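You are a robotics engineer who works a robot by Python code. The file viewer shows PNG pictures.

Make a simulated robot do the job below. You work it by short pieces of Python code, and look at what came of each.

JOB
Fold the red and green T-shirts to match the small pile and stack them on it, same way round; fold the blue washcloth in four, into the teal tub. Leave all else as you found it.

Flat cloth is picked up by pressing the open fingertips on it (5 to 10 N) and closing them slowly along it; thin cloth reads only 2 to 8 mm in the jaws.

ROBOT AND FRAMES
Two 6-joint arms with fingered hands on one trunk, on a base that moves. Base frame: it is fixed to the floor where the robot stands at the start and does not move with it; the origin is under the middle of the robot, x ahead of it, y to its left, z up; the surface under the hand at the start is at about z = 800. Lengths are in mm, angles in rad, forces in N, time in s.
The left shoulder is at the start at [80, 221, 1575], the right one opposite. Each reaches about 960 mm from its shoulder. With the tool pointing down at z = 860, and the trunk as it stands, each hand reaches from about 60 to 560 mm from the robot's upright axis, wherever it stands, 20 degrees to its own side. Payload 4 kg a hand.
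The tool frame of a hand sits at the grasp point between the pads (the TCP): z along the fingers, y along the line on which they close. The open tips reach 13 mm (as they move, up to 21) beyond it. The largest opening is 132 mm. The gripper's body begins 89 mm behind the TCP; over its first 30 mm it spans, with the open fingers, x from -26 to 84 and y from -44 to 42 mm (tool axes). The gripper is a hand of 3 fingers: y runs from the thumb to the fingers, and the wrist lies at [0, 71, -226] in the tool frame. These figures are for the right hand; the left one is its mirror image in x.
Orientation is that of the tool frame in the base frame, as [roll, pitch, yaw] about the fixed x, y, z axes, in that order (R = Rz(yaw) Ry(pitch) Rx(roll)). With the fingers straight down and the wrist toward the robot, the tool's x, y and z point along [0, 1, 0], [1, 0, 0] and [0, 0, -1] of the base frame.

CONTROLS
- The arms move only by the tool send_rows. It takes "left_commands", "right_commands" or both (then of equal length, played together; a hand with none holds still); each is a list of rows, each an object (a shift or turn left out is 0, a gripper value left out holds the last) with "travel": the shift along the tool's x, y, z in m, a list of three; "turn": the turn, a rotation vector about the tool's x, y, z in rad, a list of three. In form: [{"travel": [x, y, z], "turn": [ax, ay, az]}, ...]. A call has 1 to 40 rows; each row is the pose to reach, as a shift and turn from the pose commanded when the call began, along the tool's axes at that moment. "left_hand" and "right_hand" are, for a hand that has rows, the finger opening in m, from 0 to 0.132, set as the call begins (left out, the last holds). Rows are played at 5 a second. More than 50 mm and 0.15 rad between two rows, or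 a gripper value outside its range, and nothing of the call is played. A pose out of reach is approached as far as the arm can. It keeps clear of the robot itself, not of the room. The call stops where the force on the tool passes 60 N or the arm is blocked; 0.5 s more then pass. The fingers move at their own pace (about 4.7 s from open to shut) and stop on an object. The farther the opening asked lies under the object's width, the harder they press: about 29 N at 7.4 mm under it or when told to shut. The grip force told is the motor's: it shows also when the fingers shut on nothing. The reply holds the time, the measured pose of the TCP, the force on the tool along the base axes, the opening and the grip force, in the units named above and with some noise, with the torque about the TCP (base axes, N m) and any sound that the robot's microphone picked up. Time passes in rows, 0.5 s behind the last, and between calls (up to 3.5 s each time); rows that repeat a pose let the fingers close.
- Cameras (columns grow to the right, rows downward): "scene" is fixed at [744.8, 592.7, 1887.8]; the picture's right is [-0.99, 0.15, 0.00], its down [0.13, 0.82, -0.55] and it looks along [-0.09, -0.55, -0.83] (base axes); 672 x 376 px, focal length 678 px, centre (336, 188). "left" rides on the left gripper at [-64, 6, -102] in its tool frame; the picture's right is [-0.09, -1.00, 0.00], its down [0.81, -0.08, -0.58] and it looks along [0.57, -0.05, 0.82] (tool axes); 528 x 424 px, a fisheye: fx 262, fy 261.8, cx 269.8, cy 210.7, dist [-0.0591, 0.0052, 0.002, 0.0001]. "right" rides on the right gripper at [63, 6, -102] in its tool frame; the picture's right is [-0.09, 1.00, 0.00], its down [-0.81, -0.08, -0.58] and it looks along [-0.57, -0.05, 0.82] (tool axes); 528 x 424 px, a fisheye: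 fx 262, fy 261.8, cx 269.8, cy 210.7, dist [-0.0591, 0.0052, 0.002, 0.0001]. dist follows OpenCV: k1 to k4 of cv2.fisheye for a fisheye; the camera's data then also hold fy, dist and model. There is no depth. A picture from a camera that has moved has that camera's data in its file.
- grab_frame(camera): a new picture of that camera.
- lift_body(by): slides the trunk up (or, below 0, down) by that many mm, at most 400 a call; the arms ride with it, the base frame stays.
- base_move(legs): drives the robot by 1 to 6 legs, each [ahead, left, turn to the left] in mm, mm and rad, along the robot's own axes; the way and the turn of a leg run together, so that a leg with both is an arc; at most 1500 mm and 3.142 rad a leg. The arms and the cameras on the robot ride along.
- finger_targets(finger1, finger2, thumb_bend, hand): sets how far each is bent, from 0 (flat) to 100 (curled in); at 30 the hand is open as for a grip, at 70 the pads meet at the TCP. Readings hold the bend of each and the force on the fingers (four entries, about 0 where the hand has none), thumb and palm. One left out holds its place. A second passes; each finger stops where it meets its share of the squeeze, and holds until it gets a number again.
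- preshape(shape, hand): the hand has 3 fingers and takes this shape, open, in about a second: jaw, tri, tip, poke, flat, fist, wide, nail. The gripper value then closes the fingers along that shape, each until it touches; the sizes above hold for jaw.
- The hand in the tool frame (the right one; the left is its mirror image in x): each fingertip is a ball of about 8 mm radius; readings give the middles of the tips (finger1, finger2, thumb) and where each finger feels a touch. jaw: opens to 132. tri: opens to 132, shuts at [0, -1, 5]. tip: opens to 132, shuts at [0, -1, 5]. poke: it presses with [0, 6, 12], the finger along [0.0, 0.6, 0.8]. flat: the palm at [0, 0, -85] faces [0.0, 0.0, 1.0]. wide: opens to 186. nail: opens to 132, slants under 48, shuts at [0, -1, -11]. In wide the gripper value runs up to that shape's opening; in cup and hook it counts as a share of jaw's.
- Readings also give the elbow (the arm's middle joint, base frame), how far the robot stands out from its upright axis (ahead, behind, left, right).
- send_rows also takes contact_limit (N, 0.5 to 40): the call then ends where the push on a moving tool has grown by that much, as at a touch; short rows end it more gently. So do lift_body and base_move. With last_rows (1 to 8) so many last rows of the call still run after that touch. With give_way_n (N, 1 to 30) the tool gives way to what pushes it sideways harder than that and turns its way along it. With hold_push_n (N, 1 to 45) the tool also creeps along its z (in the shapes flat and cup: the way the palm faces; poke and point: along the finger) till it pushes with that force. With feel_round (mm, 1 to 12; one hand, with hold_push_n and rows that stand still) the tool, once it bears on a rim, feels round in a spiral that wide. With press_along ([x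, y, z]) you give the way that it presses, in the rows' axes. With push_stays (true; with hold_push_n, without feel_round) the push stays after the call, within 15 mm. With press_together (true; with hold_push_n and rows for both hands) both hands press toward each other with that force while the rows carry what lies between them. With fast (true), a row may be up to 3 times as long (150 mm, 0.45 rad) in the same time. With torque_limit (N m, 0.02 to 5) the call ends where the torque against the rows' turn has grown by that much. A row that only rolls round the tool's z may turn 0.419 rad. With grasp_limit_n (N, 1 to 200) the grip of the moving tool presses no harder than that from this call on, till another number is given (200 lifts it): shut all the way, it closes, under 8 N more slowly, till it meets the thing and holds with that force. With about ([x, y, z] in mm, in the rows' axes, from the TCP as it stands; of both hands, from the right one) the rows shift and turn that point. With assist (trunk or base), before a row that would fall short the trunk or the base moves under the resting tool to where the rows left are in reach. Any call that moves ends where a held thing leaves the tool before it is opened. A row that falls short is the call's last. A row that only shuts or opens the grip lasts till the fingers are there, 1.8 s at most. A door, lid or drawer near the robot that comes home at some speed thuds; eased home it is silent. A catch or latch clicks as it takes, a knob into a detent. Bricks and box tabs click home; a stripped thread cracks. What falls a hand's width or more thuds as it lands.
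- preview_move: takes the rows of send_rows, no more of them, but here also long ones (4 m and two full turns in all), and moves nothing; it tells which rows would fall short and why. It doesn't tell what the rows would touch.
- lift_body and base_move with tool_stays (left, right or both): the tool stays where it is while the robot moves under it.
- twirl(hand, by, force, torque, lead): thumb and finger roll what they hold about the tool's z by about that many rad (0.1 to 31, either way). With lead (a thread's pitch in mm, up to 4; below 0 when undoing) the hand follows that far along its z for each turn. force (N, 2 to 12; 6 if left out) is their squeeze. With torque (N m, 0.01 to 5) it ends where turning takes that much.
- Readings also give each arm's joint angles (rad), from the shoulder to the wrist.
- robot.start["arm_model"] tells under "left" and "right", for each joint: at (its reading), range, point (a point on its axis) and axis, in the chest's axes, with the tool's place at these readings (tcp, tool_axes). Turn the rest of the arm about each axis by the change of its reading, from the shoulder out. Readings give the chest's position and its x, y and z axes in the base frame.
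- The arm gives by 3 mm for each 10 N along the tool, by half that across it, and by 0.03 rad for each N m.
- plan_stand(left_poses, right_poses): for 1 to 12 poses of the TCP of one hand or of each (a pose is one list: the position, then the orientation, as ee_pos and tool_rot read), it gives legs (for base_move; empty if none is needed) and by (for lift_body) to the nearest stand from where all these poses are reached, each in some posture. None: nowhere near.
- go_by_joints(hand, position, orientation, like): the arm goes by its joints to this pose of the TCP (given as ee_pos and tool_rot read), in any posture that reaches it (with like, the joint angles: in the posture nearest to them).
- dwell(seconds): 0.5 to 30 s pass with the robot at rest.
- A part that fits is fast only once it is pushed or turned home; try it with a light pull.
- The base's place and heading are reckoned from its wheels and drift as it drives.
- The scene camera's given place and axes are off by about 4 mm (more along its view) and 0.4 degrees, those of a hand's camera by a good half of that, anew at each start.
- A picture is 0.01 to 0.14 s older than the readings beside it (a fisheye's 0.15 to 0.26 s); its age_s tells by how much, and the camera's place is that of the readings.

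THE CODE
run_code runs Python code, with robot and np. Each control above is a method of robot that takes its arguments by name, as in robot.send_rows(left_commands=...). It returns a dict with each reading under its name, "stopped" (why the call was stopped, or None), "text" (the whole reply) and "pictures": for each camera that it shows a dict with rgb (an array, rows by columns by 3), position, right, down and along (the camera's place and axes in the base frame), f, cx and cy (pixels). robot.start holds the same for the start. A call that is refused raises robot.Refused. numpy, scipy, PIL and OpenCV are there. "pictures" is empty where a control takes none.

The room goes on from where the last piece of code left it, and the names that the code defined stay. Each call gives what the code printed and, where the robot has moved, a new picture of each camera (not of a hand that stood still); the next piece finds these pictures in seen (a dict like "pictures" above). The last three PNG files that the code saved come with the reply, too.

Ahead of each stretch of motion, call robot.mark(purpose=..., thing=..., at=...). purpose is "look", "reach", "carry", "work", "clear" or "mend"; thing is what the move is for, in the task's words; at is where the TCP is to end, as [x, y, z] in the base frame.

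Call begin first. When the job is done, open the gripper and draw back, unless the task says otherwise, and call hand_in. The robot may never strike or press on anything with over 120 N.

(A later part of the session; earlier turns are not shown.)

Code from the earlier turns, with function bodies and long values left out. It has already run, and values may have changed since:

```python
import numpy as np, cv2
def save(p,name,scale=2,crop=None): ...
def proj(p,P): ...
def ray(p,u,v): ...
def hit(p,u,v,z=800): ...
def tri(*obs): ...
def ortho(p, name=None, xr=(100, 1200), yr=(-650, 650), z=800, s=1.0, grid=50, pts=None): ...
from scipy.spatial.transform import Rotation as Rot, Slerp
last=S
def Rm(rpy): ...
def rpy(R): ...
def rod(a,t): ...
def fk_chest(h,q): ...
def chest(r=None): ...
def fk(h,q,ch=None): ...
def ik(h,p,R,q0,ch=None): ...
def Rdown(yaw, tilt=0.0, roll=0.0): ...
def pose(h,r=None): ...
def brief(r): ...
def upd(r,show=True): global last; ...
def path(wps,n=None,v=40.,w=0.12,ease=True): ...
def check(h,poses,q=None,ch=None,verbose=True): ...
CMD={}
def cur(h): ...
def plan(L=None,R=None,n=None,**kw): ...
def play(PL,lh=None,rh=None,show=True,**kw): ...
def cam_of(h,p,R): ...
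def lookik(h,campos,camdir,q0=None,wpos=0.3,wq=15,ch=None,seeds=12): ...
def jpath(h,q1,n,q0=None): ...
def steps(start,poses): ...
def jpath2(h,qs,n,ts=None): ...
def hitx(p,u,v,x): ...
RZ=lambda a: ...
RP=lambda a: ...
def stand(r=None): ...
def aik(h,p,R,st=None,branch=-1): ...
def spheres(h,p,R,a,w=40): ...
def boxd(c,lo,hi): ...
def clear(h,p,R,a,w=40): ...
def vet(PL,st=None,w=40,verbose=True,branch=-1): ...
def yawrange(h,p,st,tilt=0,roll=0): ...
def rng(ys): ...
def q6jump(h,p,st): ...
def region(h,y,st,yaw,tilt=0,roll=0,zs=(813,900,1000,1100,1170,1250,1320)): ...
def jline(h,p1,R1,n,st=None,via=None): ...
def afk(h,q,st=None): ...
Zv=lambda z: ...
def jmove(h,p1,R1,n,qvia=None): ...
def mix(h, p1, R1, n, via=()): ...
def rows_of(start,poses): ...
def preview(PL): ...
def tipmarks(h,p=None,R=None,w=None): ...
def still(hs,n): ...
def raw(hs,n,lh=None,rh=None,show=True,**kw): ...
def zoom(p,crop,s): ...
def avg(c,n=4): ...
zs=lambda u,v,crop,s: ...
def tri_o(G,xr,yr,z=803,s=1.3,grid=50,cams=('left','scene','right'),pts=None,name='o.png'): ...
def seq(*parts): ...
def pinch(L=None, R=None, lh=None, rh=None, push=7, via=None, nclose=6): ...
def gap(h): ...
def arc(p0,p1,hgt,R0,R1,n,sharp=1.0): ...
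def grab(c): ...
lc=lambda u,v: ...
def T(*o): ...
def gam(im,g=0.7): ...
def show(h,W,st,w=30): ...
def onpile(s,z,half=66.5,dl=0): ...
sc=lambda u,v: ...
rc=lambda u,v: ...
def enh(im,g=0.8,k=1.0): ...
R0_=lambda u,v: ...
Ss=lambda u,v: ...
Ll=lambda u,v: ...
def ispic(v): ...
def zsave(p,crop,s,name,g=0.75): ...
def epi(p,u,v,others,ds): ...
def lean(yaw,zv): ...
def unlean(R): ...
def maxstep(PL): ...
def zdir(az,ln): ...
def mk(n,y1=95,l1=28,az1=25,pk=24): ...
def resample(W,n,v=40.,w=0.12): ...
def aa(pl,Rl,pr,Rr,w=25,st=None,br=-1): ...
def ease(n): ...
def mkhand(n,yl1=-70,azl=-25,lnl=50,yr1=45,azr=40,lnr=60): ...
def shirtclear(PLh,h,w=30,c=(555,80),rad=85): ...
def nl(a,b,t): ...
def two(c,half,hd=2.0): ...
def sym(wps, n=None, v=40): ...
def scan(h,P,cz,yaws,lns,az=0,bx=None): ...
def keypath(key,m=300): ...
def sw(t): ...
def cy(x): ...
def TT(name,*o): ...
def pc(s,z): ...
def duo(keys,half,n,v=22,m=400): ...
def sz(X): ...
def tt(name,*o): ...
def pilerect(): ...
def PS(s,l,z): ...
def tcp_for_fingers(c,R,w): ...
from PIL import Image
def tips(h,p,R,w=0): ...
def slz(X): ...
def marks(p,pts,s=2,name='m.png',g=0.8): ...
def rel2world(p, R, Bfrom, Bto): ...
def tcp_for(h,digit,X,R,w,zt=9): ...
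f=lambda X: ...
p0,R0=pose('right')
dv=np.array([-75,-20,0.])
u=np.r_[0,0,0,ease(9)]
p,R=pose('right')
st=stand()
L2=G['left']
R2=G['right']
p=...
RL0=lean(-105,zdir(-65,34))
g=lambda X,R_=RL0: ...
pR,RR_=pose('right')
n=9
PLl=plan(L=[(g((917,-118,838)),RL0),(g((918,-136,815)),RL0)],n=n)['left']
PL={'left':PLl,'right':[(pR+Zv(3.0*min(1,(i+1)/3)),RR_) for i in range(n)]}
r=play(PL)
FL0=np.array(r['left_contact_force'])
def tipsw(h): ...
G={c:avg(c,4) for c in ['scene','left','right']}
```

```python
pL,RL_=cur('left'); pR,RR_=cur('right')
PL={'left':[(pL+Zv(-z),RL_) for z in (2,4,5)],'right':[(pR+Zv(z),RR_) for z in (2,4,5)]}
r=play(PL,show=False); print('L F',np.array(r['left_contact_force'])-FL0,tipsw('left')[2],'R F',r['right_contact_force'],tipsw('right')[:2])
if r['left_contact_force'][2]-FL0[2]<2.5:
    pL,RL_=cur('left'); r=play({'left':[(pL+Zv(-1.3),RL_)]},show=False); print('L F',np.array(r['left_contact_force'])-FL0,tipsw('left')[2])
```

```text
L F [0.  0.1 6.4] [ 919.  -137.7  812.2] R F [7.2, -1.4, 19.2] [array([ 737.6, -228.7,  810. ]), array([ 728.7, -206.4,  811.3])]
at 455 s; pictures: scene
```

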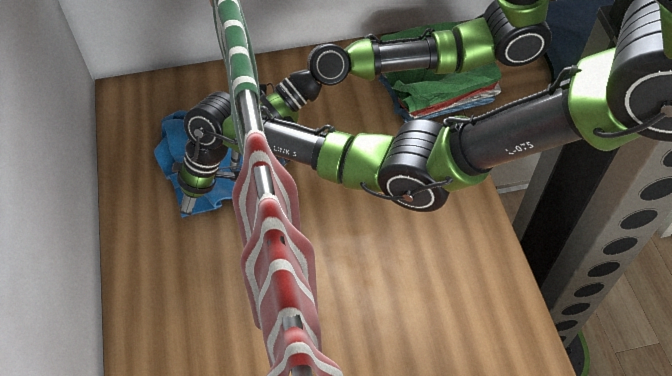

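```python
pL,RL_=cur('left'); pR,RR_=cur('right'); t0=pL+RL_@np.array([0,-57.1,3.3]); zt=t0[2]
W=[(915,-72),(889,-20),(848,4)]
Rs=[lean(-102,zdir(-62,34)),lean(-97,zdir(-58,33)),lean(-92,zdir(-54,32))]
C=path([(t0,RL_)]+[(np.array([x,y,zt]),R_) for (x,y),R_ in zip(W,Rs)],n=16)
PL={'left':[(p-R_@np.array([0,-57.1,3.3]),R_) for p,R_ in C]}
PL['right']=[(pR+Zv(min(4,1.4*(i+1))),RR_) for i in range(16)]
ok=vet(PL,w=88); print(maxstep(PL),t0.round(1))
if ok:
    robot.mark(purpose="work",thing="blue washcloth",at=[float(x) for x in PL['left'][-1][0].round()])
    r=play(PL); print(tipsw('left')[2],tipsw('right')[:2])
    G={c:avg(c,4) for c in ['scene','left','right']}
    zsave(G['left'],(0,0,528,424),2,'l1.png',0.8); zsave(G['right'],(0,0,528,424),2,'r1.png',0.7);
```

```text
left n 16 margin 0.50 (row 15 joint 5) Dmax 673 jump 0.04 {'towel': 40, 'wallR': 264, 'wallF': 153, 'counter': 305, 'table': 80} qend [-0.41  0.23  1.46 -0.36 -1.5  -1.09]
right n 16 margin 0.64 (row 2 joint 6) Dmax 492 jump 0.01 {'towel': 130, 'wallR': 182, 'wallF': 256, 'counter': 669, 'table': 91} qend [ 0.01 -0.26  1.86  0.74 -0.58  2.36]
 arm-arm 24 at row 1
{'left': (np.float64(11.8), 0.021), 'right': (np.float64(1.4), 0.0)} [ 918. -136.  810.]
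t=458.7 stopped=None
 l p=[842.8, -47.1, 839.0] rpy=[2.694, -0.336, 0.037] F=[1.8, 0.7, 2.4] w=97.7 g=0.1 q=[-0.42, 0.22, 0.0, 1.48, -0.37, -1.52, -1.09]
 r p=[769.3, -203.3, 838.5] rpy=[-2.668, 0.039, -1.177] F=[-0.3, -3.4, 13.2] w=80.9 g=0.1 q=[0.01, -0.28, 0.0, 1.87, 0.75, -0.58, 2.35]
 base [260.0, -46.8, 0.002] chest [261.2, -48.8, 1409.7]
 left joints allow a turn about the tool's z of: [1.571, -4.363] | right joints allow a turn about the tool's z of: [0.175, -5.76]
[851.1   3.7 811.6] [array([ 734.7, -229.1,  811.1]), array([ 725.8, -207.2,  812.4])]
at 459 s; pictures: scene, left, l1.png, r1.png
```

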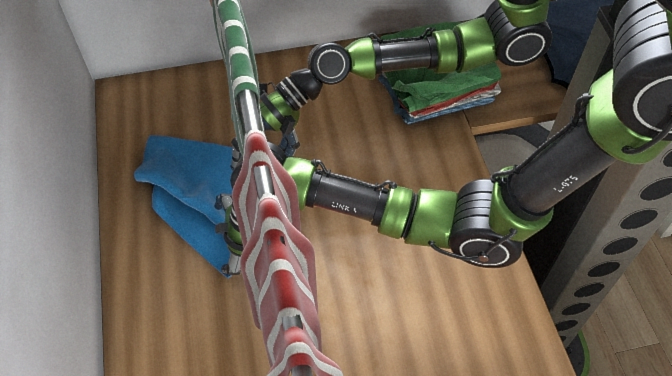

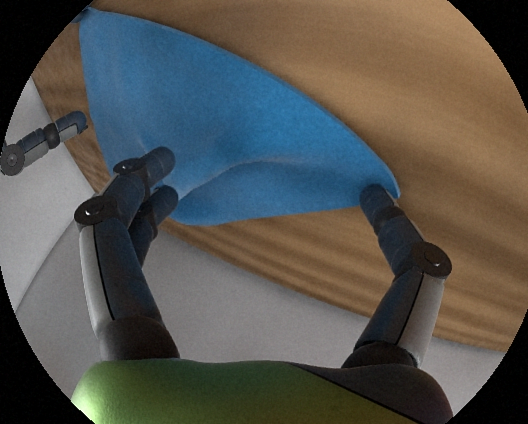

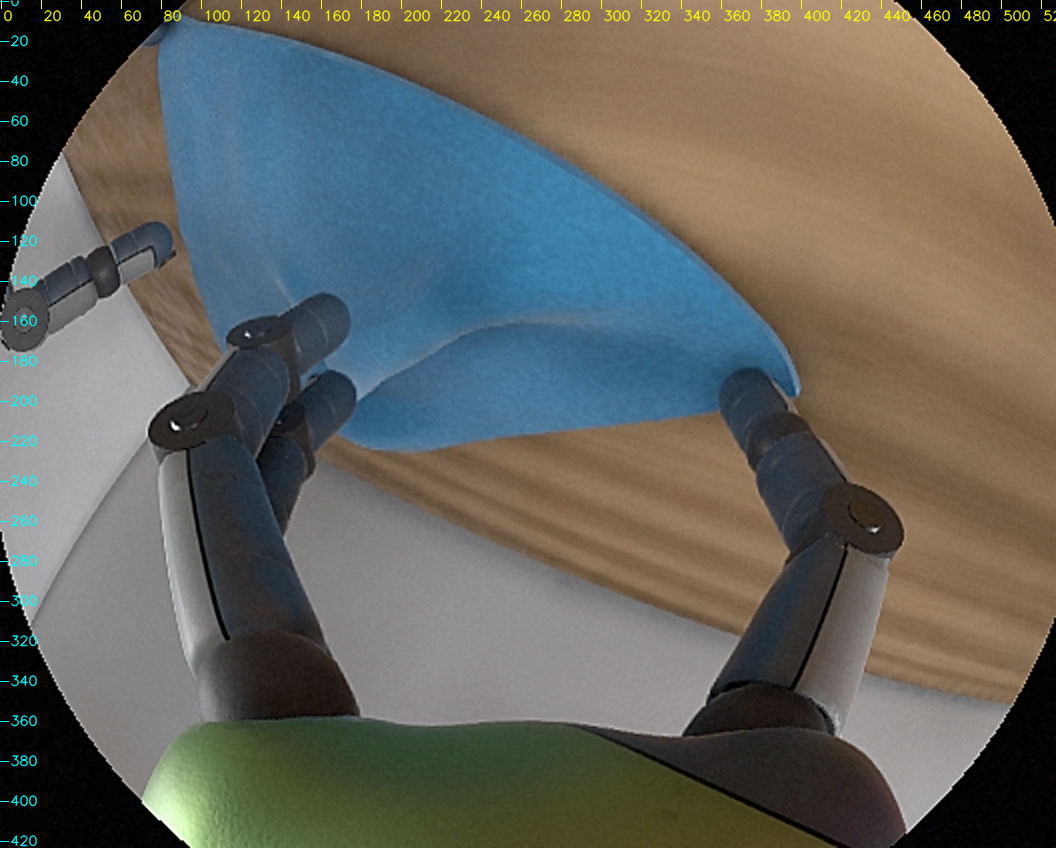

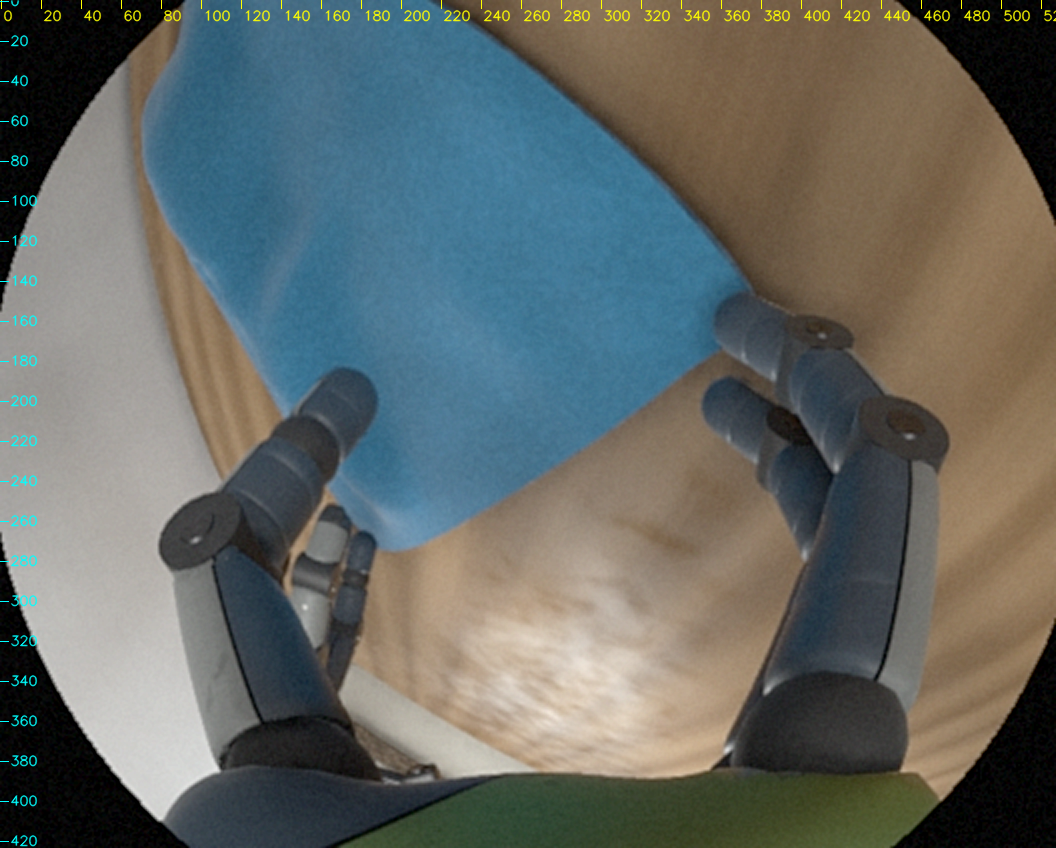

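```python
L2=G['left']; R2=G['right']
print('A',hit(L2,398,196,804).round(1),'side',[hit(L2,u,v,804).round(1) for u,v in ((358,206),(320,211),(270,217),(200,225))])
print('held edge (z 804)',[hit(L2,u,v,804).round(1) for u,v in ((385,166),(360,137),(320,103),(260,63),(180,28))])
print('D held',[hit(R2,u,v,804).round(1) for u,v in ((360,176),(330,198),(290,222),(240,254),(200,274))],'side',[hit(R2,u,v,804).round(1) for u,v in ((375,143),(350,112),(320,78),(270,32))])
tri_o(G,(700,1040),(-340,40),z=805,s=1.45,grid=50,name='o2.png')
```

```text
A [849.   11.5 804. ] side [array([868.5,  -7.6, 804. ]), array([886.2, -29.8, 804. ]), array([915.1, -66.9, 804. ]), array([ 983.5, -154.8,  804. ])]
held edge (z 804) [array([832.7,  -1.6, 804. ]), array([820.9, -17.6, 804. ]), array([808.9, -39. , 804. ]), array([793.6, -69. , 804. ]), array([ 773.9, -116. ,  804. ])]
D held [array([ 735.2, -215.2,  804. ]), array([ 743.6, -192.6,  804. ]), array([ 758.8, -159. ,  804. ]), array([786.3, -92.7, 804. ]), array([827.9,  -5.9, 804. ])] side [array([ 736.7, -236.1,  804. ]), array([ 754.1, -244.3,  804. ]), array([ 773.3, -253.9,  804. ]), array([ 804.5, -268.3,  804. ])]
at 459 s; pictures: o2.png
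```

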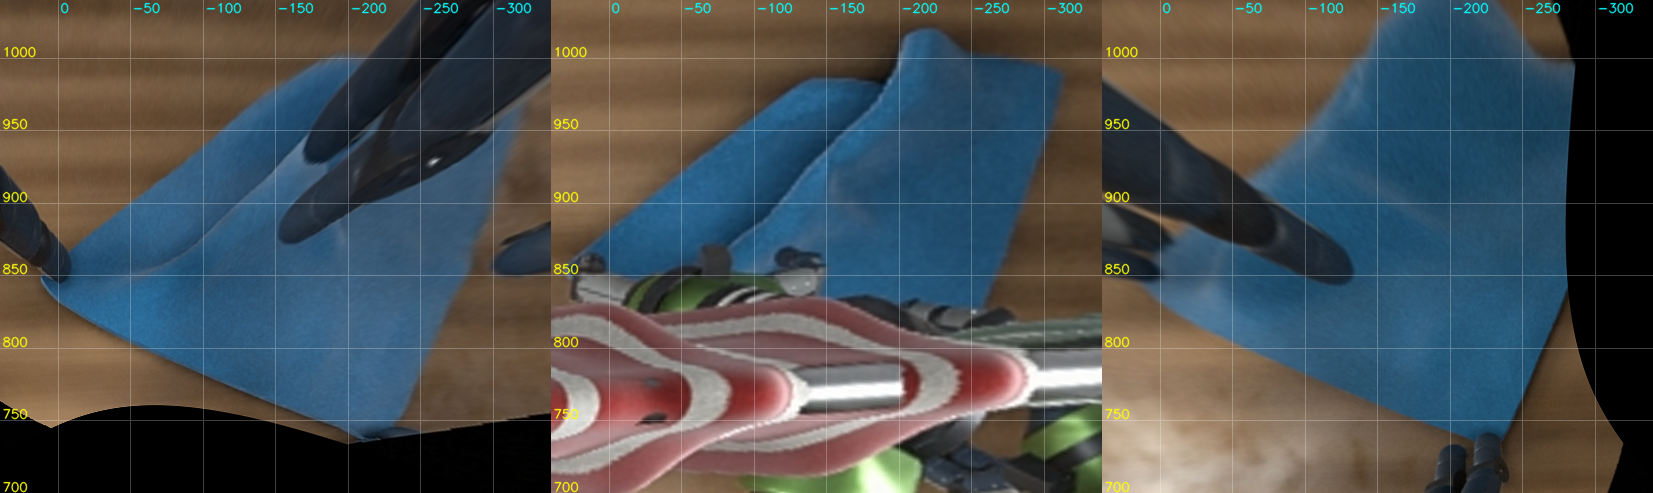

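```python
e=lambda a: np.array([np.cos(np.radians(a)),np.sin(np.radians(a)),0.])
cA=np.array([849,11.5,0.]); cD=np.array([728,-232,0.])
RLp=Rdown(-85); RRp=Rdown(-158)
qL=cA+36*e(-85); qR=cD+36*e(21)
show('left',[(qL+Zv(816),RLp),(qL+Zv(845),RLp)],stand(),28); show('right',[(qR+Zv(816),RRp),(qR+Zv(845),RRp)],stand(),28)
pL,RL_=cur('left'); pR,RR_=cur('right')
def between(Ra,Rb,t): return Slerp([0,1],Rot.from_matrix([Ra,Rb]))([t]).as_matrix()[0]
PL=plan(L=[(pL+Zv(16),between(RL_,RLp,.15)),(qL+Zv(850),between(RL_,RLp,.7)),(qL+Zv(838),RLp)],R=[(pR+Zv(16),between(RR_,RRp,.15)),(qR+Zv(848),between(RR_,RRp,.7)),(qR+Zv(838),RRp)],n=12)
ok=vet(PL,w=50); print(maxstep(PL))
```

```text
l [852. -24. 816.] mg 0.22 j5 D 693 q [-0.47  0.64  0.77 -0.59 -1.79 -1.03] el [ 563.   56. 1133.] W [ 858.  -95. 1042.] {'towel': 31}
  l [852. -24. 845.] mg 0.13 j5 D 678 q [-0.47  0.62  0.9  -0.61 -1.88 -1.09] el [ 556.   60. 1126.] W [ 858.  -95. 1071.] {'towel': 21}
  r [ 762. -219.  816.] mg 0.23 j6 D 515 q [-0.06 -0.06  1.76  0.23 -1.05  2.78] el [ 353. -269. 1033.] W [ 696. -246. 1042.] {'towel': 65}
  r [ 762. -219.  845.] mg 0.20 j6 D 495 q [-0.06 -0.05  1.84  0.22 -1.13  2.8 ] el [ 355. -268. 1033.] W [ 696. -246. 1071.] {'towel': 38}
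left n 12 margin 0.15 (row 10 joint 5) Dmax 682 jump 0.09 {'towel': 14, 'wallR': 345, 'wallF': 157, 'counter': 308, 'table': 89} qend [-0.47  0.62  0.87 -0.6  -1.86 -1.08]
right n 12 margin 0.21 (row 11 joint 6) Dmax 500 jump 0.09 {'towel': 45, 'wallR': 182, 'wallF': 263, 'counter': 669, 'table': 94} qend [-0.06 -0.05  1.82  0.23 -1.11  2.79]
 arm-arm 81 at row 11
{'left': (np.float64(9.2), 0.054), 'right': (np.float64(9.1), 0.045)}
at 459 s; pictures: none, as the robot has not moved
```

```python
robot.mark(purpose="reach",thing="blue washcloth",at=[float(x) for x in (qL+Zv(816)).round()])
r=play(PL,lh=28,rh=28)
G={c:avg(c,4) for c in ['scene','left','right']}
def footpts(h,w):
    p,R=pose(h); return [(np.r_[t[:2],804],(255,255,0)) for t in tips(h,p,R,w)]
marks(G['left'],footpts('left',28),2,'l1.png'); marks(G['right'],footpts('right',28),2,'r1.png')
```

```text
t=462.4 stopped=None
 l p=[852.0, -24.9, 837.9] rpy=[3.142, 0.002, 0.092] F=[-0.6, 0.3, -0.6] w=27.5 g=0.0 q=[-0.48, 0.6, 0.0, 0.92, -0.6, -1.88, -1.08]
 r p=[762.5, -217.2, 833.0] rpy=[-3.126, 0.012, -1.188] F=[0.4, -0.2, 1.2] w=28.4 g=0.0 q=[-0.06, -0.08, 0.0, 1.83, 0.24, -1.08, 2.79]
 base [260.0, -46.8, 0.002] chest [263.9, -49.1, 1409.6]
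 left joints allow a turn about the tool's z of: [1.92, -0.349] | right joints allow a turn about the tool's z of: [0.175, -1.571]
at 462 s; pictures: scene, right, left, l1.png, r1.png
```

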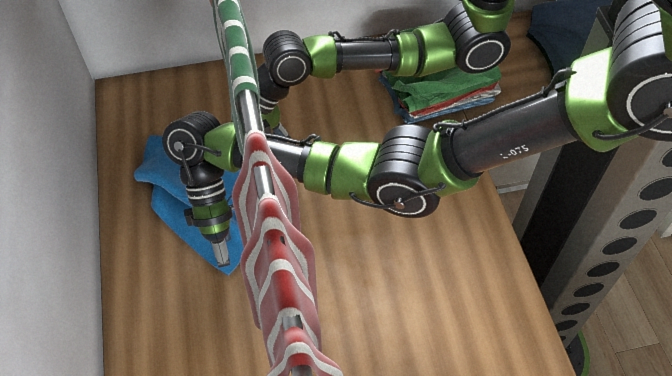

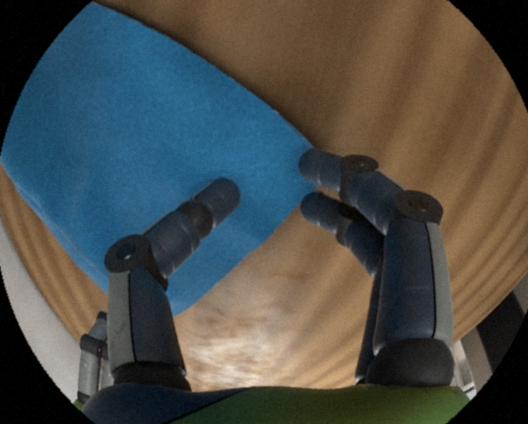

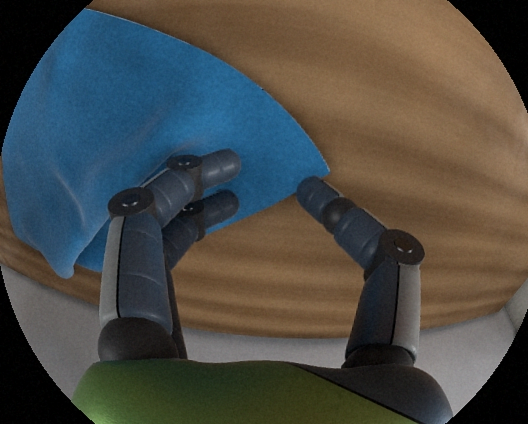

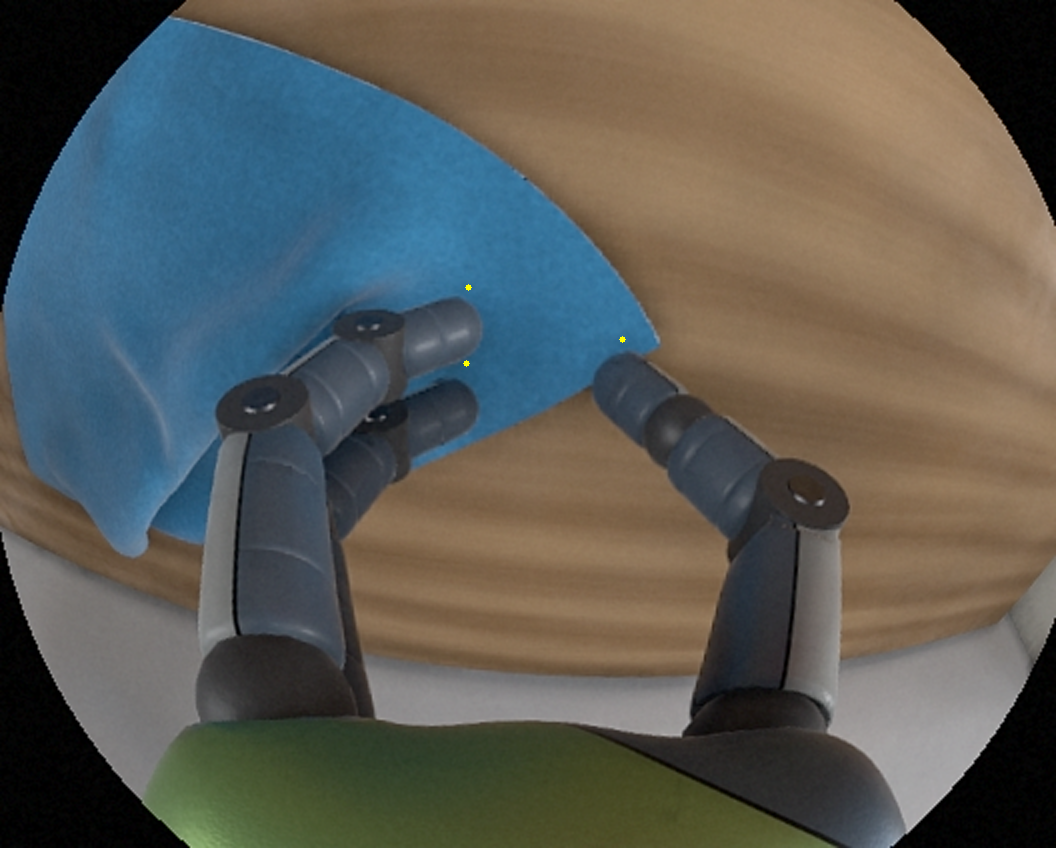

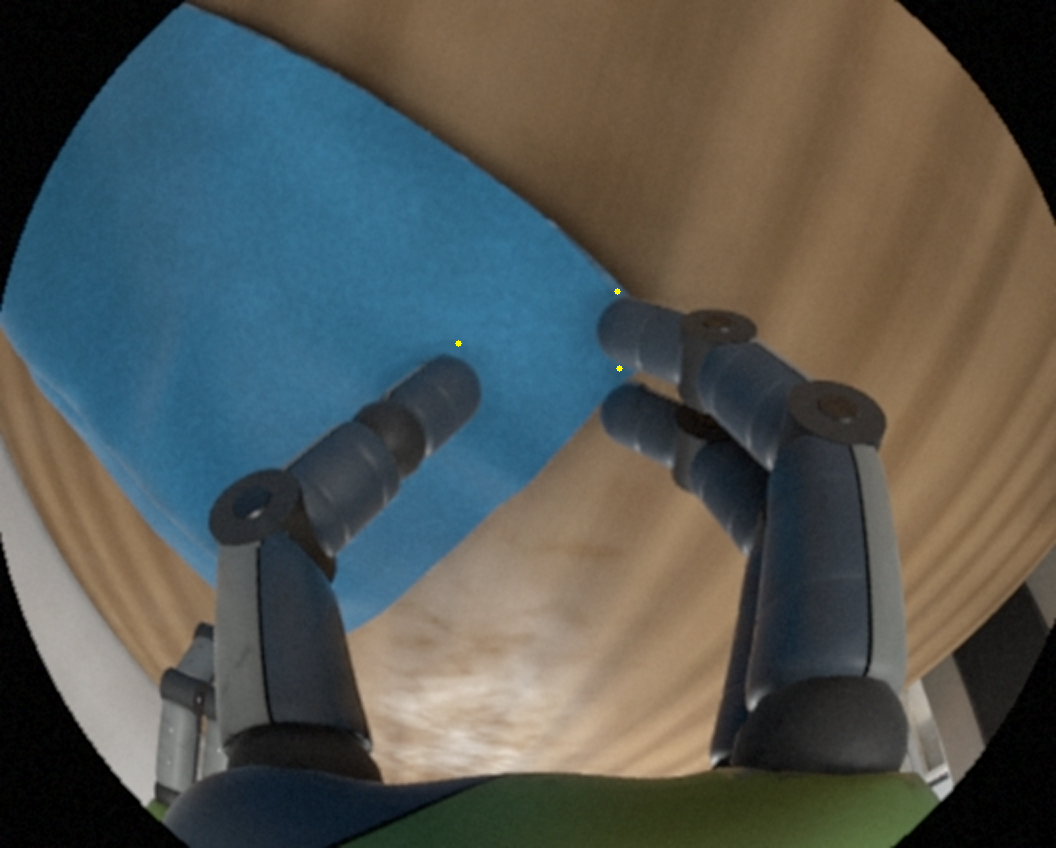

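```python
CMD.clear()
robot.mark(purpose="reach",thing="blue washcloth",at=[851.,-24.,816.])
r=pinch(L=((851,-24,819),RLp),R=((762.5,-216,819),RRp),push=7); CMD.clear()
G={c:avg(c,3) for c in ['scene','left','right']}
Image.fromarray(np.hstack([zsave(G[c],(170,90,380,290),3,None,0.7) for c in ('left','right')])).save('z1.png')
```

```text
press [([851.3, -24.3, 816.3], 7.7), ([761.7, -216.3, 816.5], 5.2)]
left shut [851.8, -24.7, 815.6] F [0.5, -0.5, 7.5] w 0.0 g 28.7 gap 6.9
right shut [762.4, -215.7, 815.3] F [0.3, 0.9, 6.3] w 0.0 g 28.3 gap 2.4
at 468 s; pictures: scene, right, left, z1.png
```

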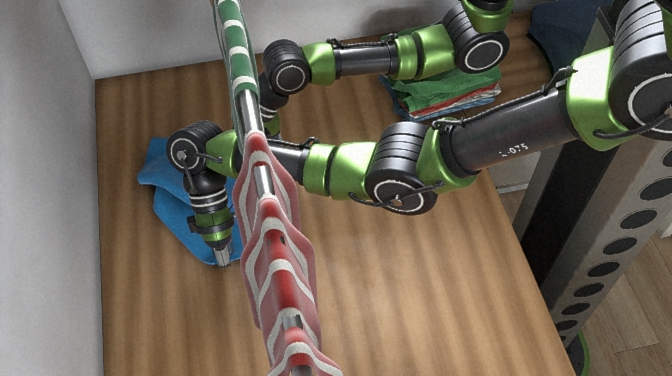

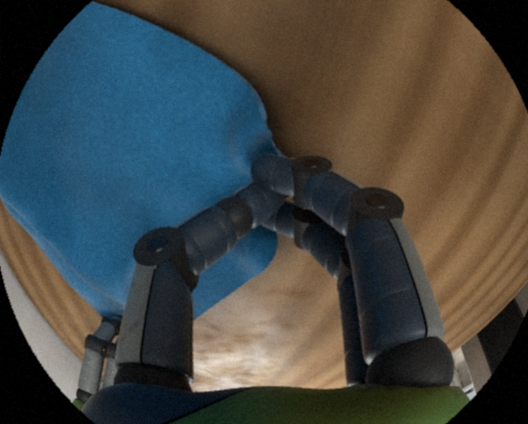

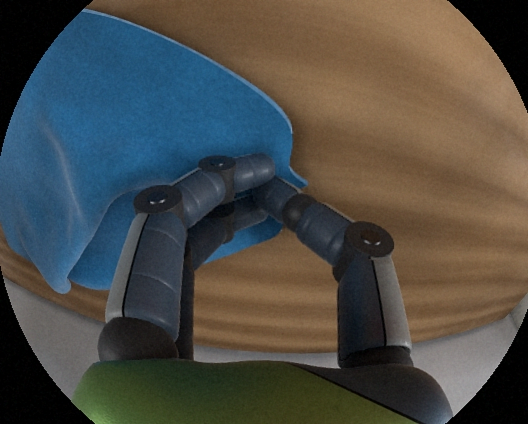

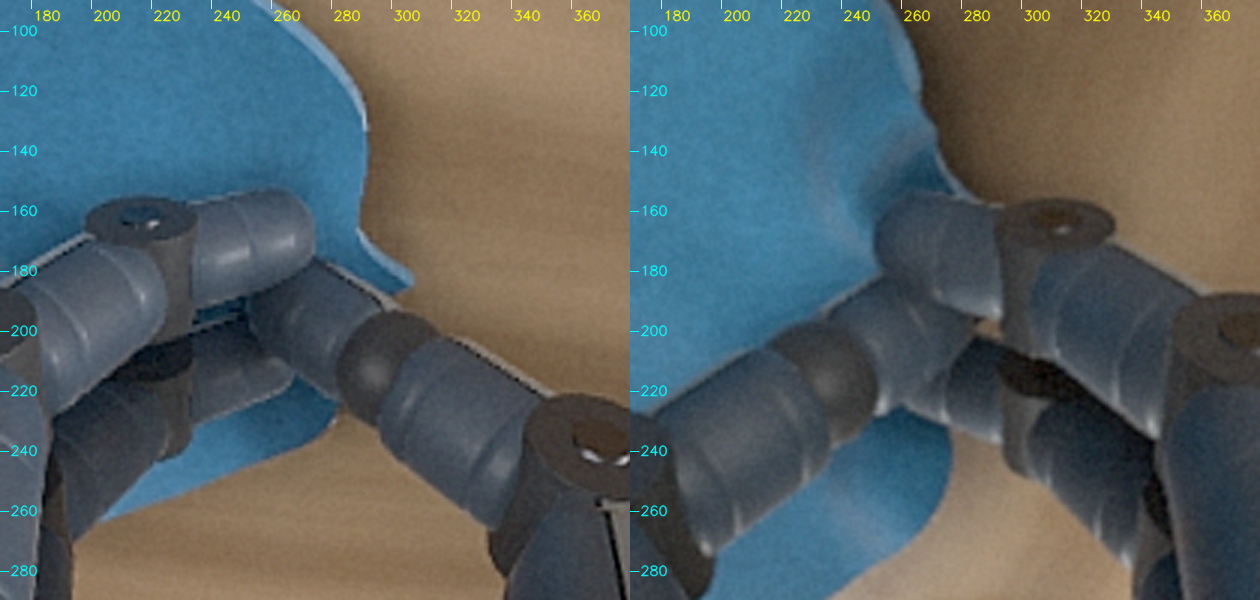

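```python
print(last['left_fingertips'],last['right_fingertips'],last['left_finger forces'],last['right_finger forces'])
pL,RL_=cur('left'); pR,RR_=cur('right')
PL=plan(L=[(pL+np.array([-3,0,14]),RL_),(pL+np.array([-22,2,34]),lean(-83,zdir(-30,6)))],R=[(pR+np.array([-2,0,14]),RR_),(pR+np.array([-14,2,34]),lean(-158,zdir(20,4)))],n=5)
vet(PL,w=0)
robot.mark(purpose="work",thing="blue washcloth",at=[float(x) for x in PL['left'][-1][0].round()])
r=play(PL); print(gap('left'),gap('right'))
G={c:avg(c,3) for c in ['scene','left','right']}
Image.fromarray(np.hstack([zsave(G[c],(130,50,400,320),2.4,None,0.7) for c in ('left','right')])).save('z1.png') if False else None
Image.fromarray(np.hstack([zsave(G[c],(130,50,400,320),3,None,0.7) for c in ('left','right')])).save('z1.png')
```

```text
[[-11.2, 5.5, 3.9], [12.0, 6.1, 3.7], [-0.4, -1.1, 2.0]] [[12.1, 1.5, 3.1], [-11.3, -0.2, 4.0], [-0.2, -1.7, 1.5]] [0.0, 0.0, 0.0, 0.0, 0.0, 0.1] [0.2, 0.0, 0.0, 0.0, 0.0, 0.1]
left n 5 margin 0.08 (row 4 joint 5) Dmax 687 jump 0.13 {'towel': 21, 'wallR': 345, 'wallF': 159, 'counter': 364, 'table': 82} qend [-0.49  0.46  1.19 -0.59 -1.92 -1.07]
right n 5 margin 0.21 (row 4 joint 6) Dmax 512 jump 0.05 {'towel': 51, 'wallR': 187, 'wallF': 282, 'counter': 667, 'table': 80} qend [-0.07 -0.13  1.92  0.24 -1.06  2.79]
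 arm-arm 79 at row 0
t=469.8 stopped=None
 l p=[828.9, -21.9, 846.9] rpy=[3.086, -0.084, 0.132] F=[0.5, 0.6, -0.7] w=0.0 g=29.1 q=[-0.49, 0.44, 0.0, 1.21, -0.6, -1.94, -1.06]
 r p=[748.2, -214.3, 846.3] rpy=[-3.077, -0.005, -1.189] F=[1.3, -1.1, 0.7] w=0.0 g=11.3 q=[-0.07, -0.14, 0.0, 1.92, 0.24, -1.05, 2.79]
 base [260.0, -46.8, 0.002] chest [263.6, -49.1, 1409.6]
 left joints allow a turn about the tool's z of: [1.92, -0.175] | right joints allow a turn about the tool's z of: [0.0, -1.571]
6.449999999999999 0.8500000000000001
at 470 s; pictures: scene, right, left, z1.png
```

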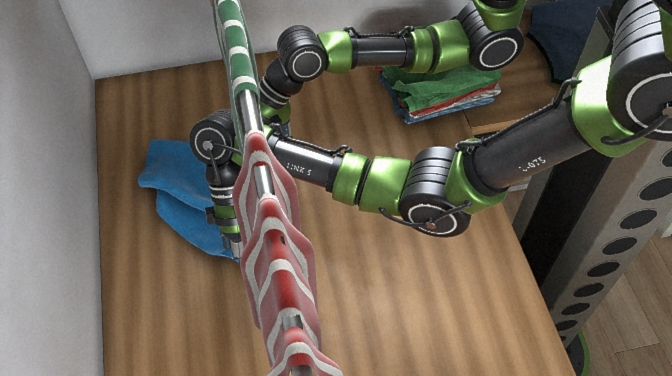

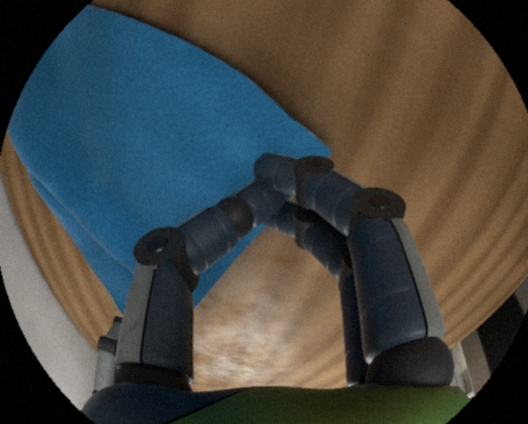

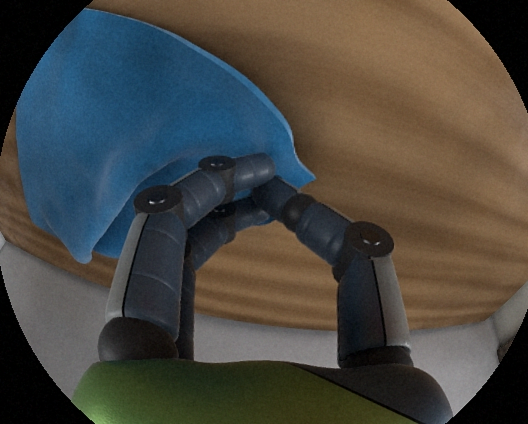

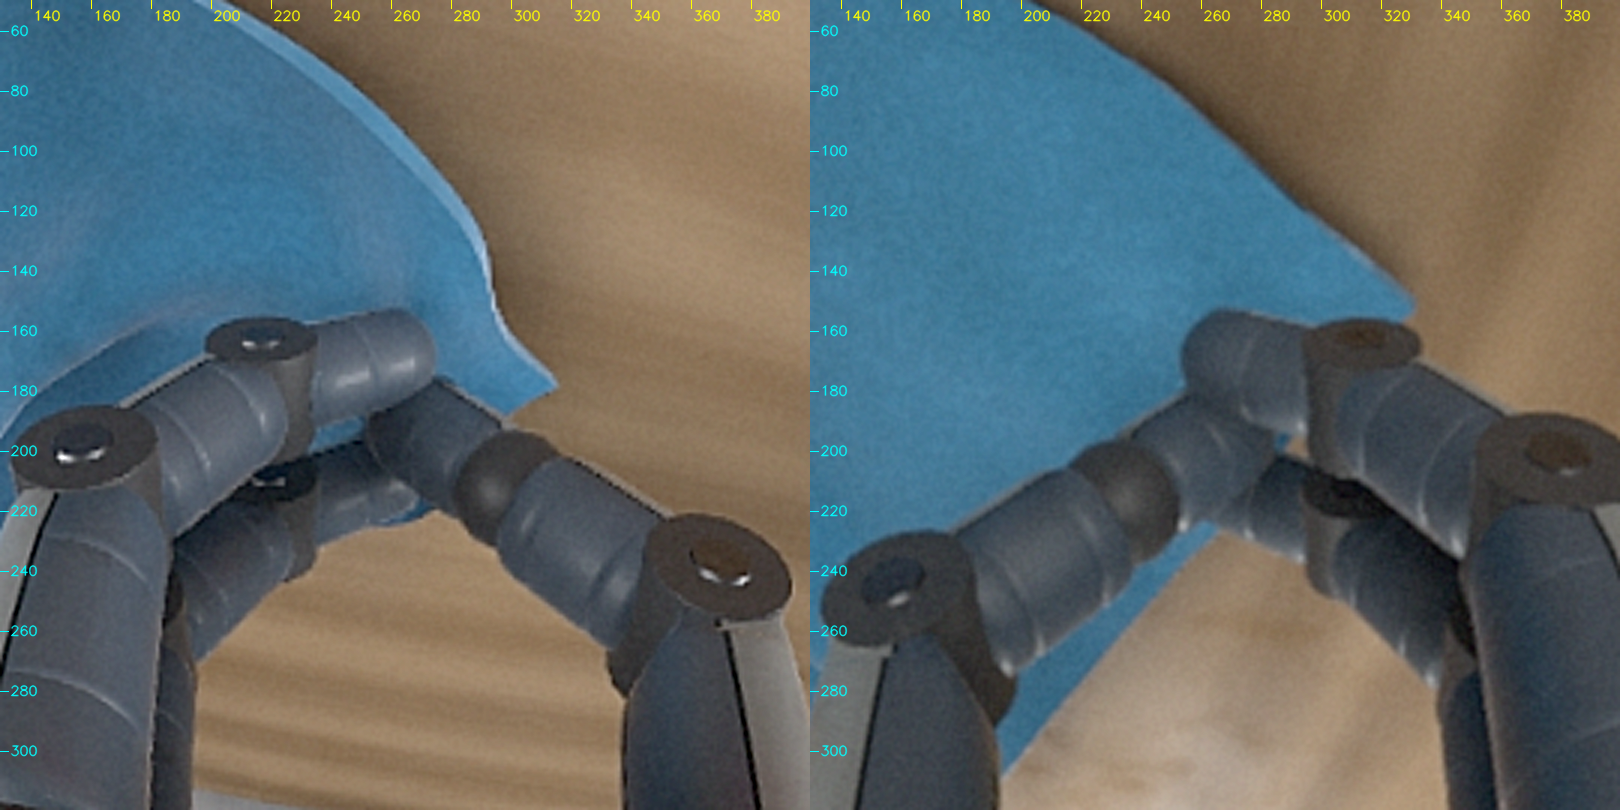

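```python
R2=G['right']
print('D',hit(R2,331,152,804).round(1),'side',[hit(R2,u,v,804).round(1) for u,v in ((310,133),(280,108),(240,74),(180,38))],'held',[hit(R2,u,v,804).round(1) for u,v in ((266,226),(240,254),(200,298))])
```

```text
D [ 717.1 -229.7  804. ] side [array([ 733. , -236.6,  804. ]), array([ 753.8, -245.4,  804. ]), array([ 780.4, -258.5,  804. ]), array([ 820.3, -273.5,  804. ])] held [array([ 738.2, -163.5,  804. ]), array([ 749.7, -129.5,  804. ]), array([775.2, -51.3, 804. ])]
at 470 s; pictures: none, as the robot has not moved
```

```python
qR=np.array([717,-229.7,0])+45*e(24); RRp=Rdown(-156)
robot.mark(purpose="mend",thing="blue washcloth",at=[float(x) for x in (qR+Zv(816)).round()])
PL=plan(R=[(qR+Zv(832),RRp)],n=7)
r=play(PL,rh=38,show=False); print(r['right_grip_width'],r['right_ee_pos']); CMD.pop('right',None)
r=pinch(R=(qR+Zv(819),RRp),push=8.5,nclose=7); CMD.clear()
print(last['right_fingertips'])
G={c:avg(c,3) for c in ['scene','left','right']}
zsave(G['right'],(170,90,380,290),4,'z1.png',0.7);
```

```text
39.4 [757.4, -211.7, 828.9]
press [([758.7, -211.2, 816.7], 8.2)]
right shut [759.5, -211.2, 816.1] F [1.0, -0.6, 10.4] w 0.0 g 28.9 gap 14.6
[[11.0, 5.4, 5.1], [-12.1, 5.1, 5.7], [-0.4, -9.3, 4.2]]
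at 478 s; pictures: scene, right, z1.png
```

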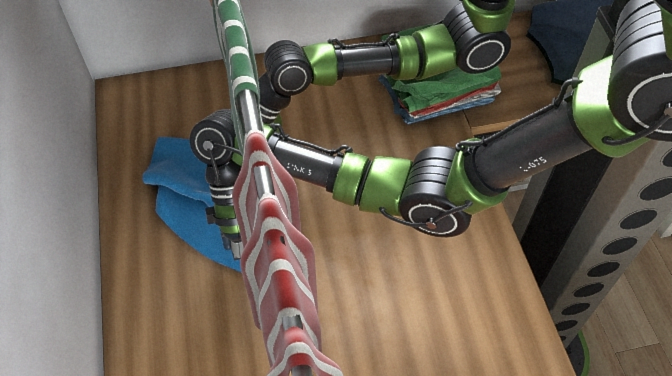

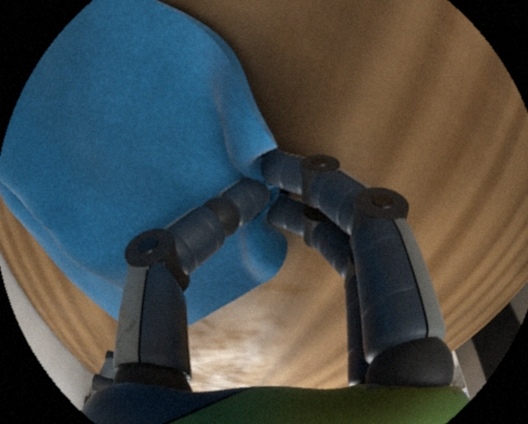

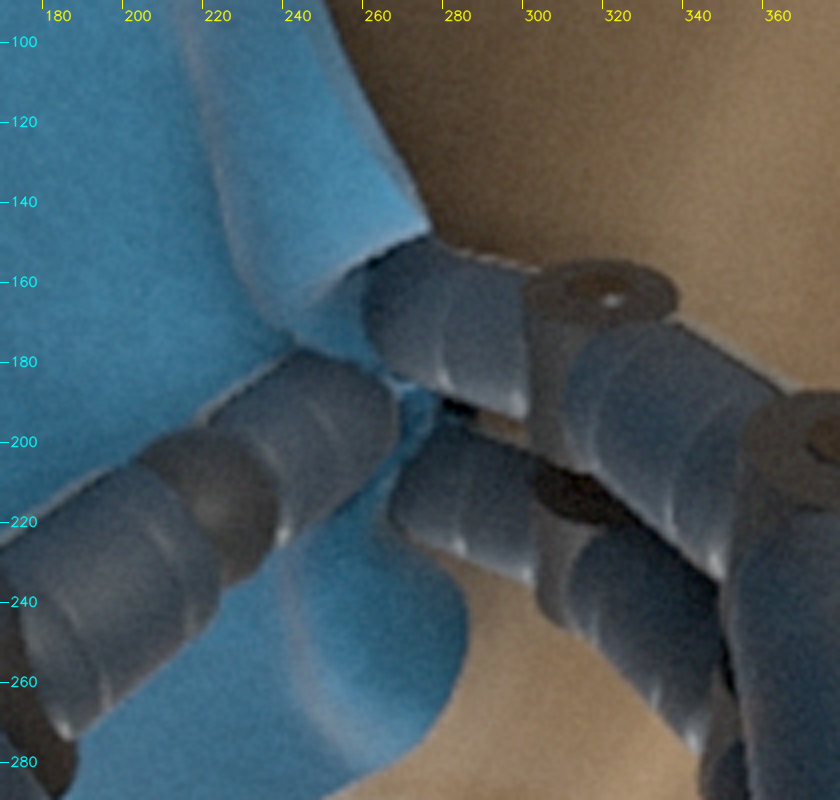

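```python
st=stand()
hd=-15; uu=e(hd); vv=e(hd+90)
def two2(c,half=103,hd_=None,dz=0):
    v=e((hd if hd_ is None else hd_)+90); c=np.array(c,float); return c+v*half+Zv(dz),c-v*half-Zv(dz)
RL1=lean(-76,zdir(-20,34)); RR1=lean(-152,zdir(15,20))
a,b=two2((735,-100,890)); print('under towels'); show('left',[(a,RL1)],st,0); show('right',[(b,RR1)],st,0); print(aa(a,RL1,b,RR1,0,st))
for bx,by,cz in ((-20,60,1584),(-20,60,1540)):
    s2=(bx,by,cz,0); print(s2)
    for c in ((455,10,1065),(455,10,1110),(520,-8,1000),(600,-30,905),(470,5,825)):
        a,b=two2(c)
        o=[]
        for ln in (15,25,35,45): o.append('%d:%.2f'%(ln,aik('left',a,lean(-72,zdir(-15,ln)),s2)['mg']))
        o.append('| R')
        for ln in (0,10,20,30): 
            k=aik('right',b,lean(-150,zdir(5,ln)),s2); o.append('%d:%.2f(q5 %.2f)'%(ln,k['mg'],k['q'][5]))
        print('  ',c,' '.join(o))
```

```text
under towels
  l [762.  -1. 890.] mg 0.21 j5 D 485 q [-0.56 -0.01  1.88 -0.6  -1.8  -0.76] el [ 366.  154. 1034.] W [ 654.  -24. 1099.] {'towel': 38}
  r [ 708. -199.  890.] mg 0.41 j3 D 408 q [-0.07 -0.38  2.15  0.43 -0.81  2.56] el [ 234. -278. 1047.] W [ 575. -252. 1078.] {}
103.7806087773024
(-20, 60, 1584, 0)
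   (455, 10, 1065) 15:-0.10 25:0.03 35:0.18 45:0.34 | R 0:0.26(q5 -1.28) 10:0.33(q5 -1.06) 20:0.41(q5 -0.81) 30:0.43(q5 -0.54)
   (455, 10, 1110) 15:-0.20 25:-0.08 35:0.07 45:0.24 | R 0:0.22(q5 -1.41) 10:0.28(q5 -1.19) 20:0.30(q5 -0.94) 30:0.30(q5 -0.67)
   (520, -8, 1000) 15:0.14 25:0.25 35:0.38 45:0.54 | R 0:0.39(q5 -1.11) 10:0.48(q5 -0.92) 20:0.63(q5 -0.70) 30:0.75(q5 -0.49)
   (600, -30, 905) 15:-0.33 25:-0.07 35:0.44 45:0.56 | R 0:0.61(q5 -0.82) 10:0.76(q5 -0.67) 20:1.04(q5 -0.51) 30:1.05(q5 -0.40)
   (470, 5, 825) 15:0.41 25:0.62 35:0.71 45:0.72 | R 0:0.60(q5 -0.61) 10:0.85(q5 -0.43) 20:0.97(q5 -0.28) 30:0.68(q5 -0.33)
(-20, 60, 1540, 0)
   (455, 10, 1065) 15:-0.20 25:-0.08 35:0.07 45:0.24 | R 0:0.22(q5 -1.41) 10:0.29(q5 -1.19) 20:0.30(q5 -0.94) 30:0.31(q5 -0.66)
   (455, 10, 1110) 15:-0.30 25:-0.18 35:-0.03 45:0.13 | R 0:0.19(q5 -1.55) 10:0.23(q5 -1.33) 20:0.19(q5 -1.08) 30:0.19(q5 -0.80)
   (520, -8, 1000) 15:0.03 25:0.14 35:0.28 45:0.44 | R 0:0.34(q5 -1.23) 10:0.42(q5 -1.03) 20:0.55(q5 -0.81) 30:0.61(q5 -0.59)
   (600, -30, 905) 15:-0.07 25:0.54 35:0.63 45:0.76 | R 0:0.53(q5 -0.95) 10:0.65(q5 -0.78) 20:0.86(q5 -0.61) 30:1.11(q5 -0.46)
   (470, 5, 825) 15:0.44 25:0.54 35:0.68 45:0.82 | R 0:0.51(q5 -0.74) 10:0.68(q5 -0.54) 20:0.91(q5 -0.35) 30:0.87(q5 -0.27)
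at 478 s; pictures: none, as the robot has not moved
```

```python
RL1=lean(-72,zdir(-17,39)); RR1=lean(-152,zdir(15,20))
a,b=two2((745,-100,890),102)
pL,RL_=cur('left'); pR,RR_=cur('right')
PL=plan(L=[(pL+np.array([-14,4,4]),between(RL_,RL1,.25)),(a,RL1)],R=[(pR+np.array([-6,2,26]),between(RR_,RR1,.2)),(b,RR1)],n=11)
ok=vet(PL,w=0); print(maxstep(PL),[round(np.linalg.norm(l[0]-r_[0])) for l,r_ in zip(PL['left'],PL['right'])])
if ok:
    robot.mark(purpose="work",thing="blue washcloth",at=[float(x) for x in a.round()])
    r=play(PL); print(gap('left'),gap('right'))
    G={c:avg(c,3) for c in ['scene','left','right']}
    Image.fromarray(np.hstack([zsave(G[c],(0,0,528,424),1.5,None,0.75) for c in ('left','right')])).save('z1.png') if False else None
```

```text
left n 11 margin 0.09 (row 0 joint 5) Dmax 631 jump 0.08 {'towel': 16, 'wallR': 364, 'wallF': 205, 'counter': 263, 'table': 107} qend [-0.56 -0.02  1.87 -0.6  -1.75 -0.64]
right n 11 margin 0.25 (row 0 joint 6) Dmax 507 jump 0.05 {'towel': 57, 'wallR': 186, 'wallF': 287, 'counter': 658, 'table': 82} qend [-0.07 -0.35  2.13  0.42 -0.81  2.57]
 arm-arm 78 at row 3
{'left': (np.float64(9.5), 0.063), 'right': (np.float64(11.4), 0.038)} [203, 202, 201, 201, 201, 202, 202, 203, 203, 204, 204]
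t=480.6 stopped=None
 l p=[773.0, -1.2, 889.7] rpy=[2.706, -0.534, 0.431] F=[-1.2, 1.6, -1.0] w=0.0 g=2.7 q=[-0.56, -0.03, 0.0, 1.88, -0.6, -1.75, -0.65]
 r p=[718.1, -198.6, 885.9] rpy=[-2.809, -0.078, -1.1] F=[1.8, -1.0, 0.9] w=0.0 g=29.0 q=[-0.08, -0.36, 0.0, 2.13, 0.41, -0.8, 2.58]
 base [260.0, -46.8, 0.002] chest [262.4, -48.7, 1409.6]
 left joints allow a turn about the tool's z of: [2.094, -3.665] | right joints allow a turn about the tool's z of: [0.175, -1.745]
1.9499999999999997 14.55
at 481 s; pictures: scene, right, left
```

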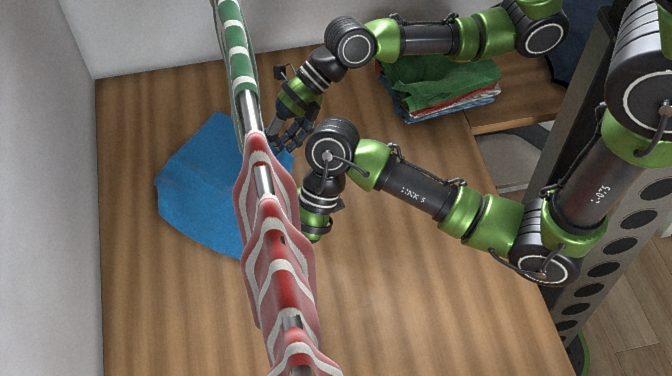

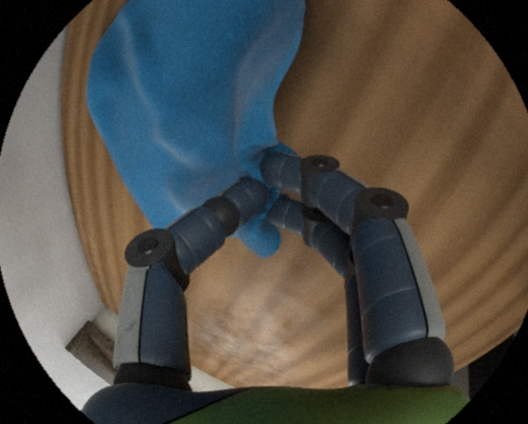

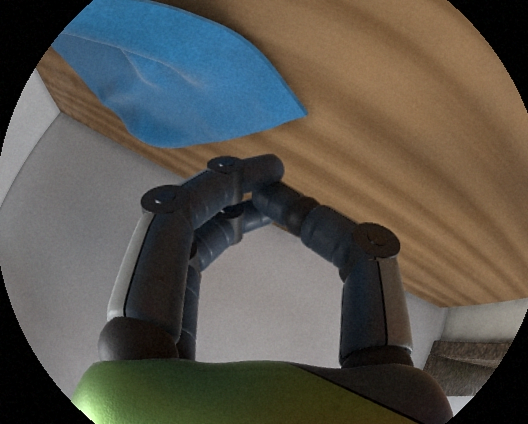

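```python
L2=G['left']
zsave(L2,(40,0,340,200),4,'z1.png',0.75)
print('A',hit(L2,308.5,114.5,804).round(1),'side',[hit(L2,u,v,804).round(1) for u,v in ((270,128),(230,138),(190,146))],'held',[hit(L2,u,v,804).round(1) for u,v in ((296,97),(280,76),(260,50),(235,30))])
```

```text
A [801.3  -1.6 804. ] side [array([838.7, -22.5, 804. ]), array([883.3, -54.6, 804. ]), array([ 941.7, -103. ,  804. ])] held [array([791.7, -15.6, 804. ]), array([780.7, -31.9, 804. ]), array([766.9, -50.8, 804. ]), array([758.9, -71.2, 804. ])]
at 481 s; pictures: z1.png
```

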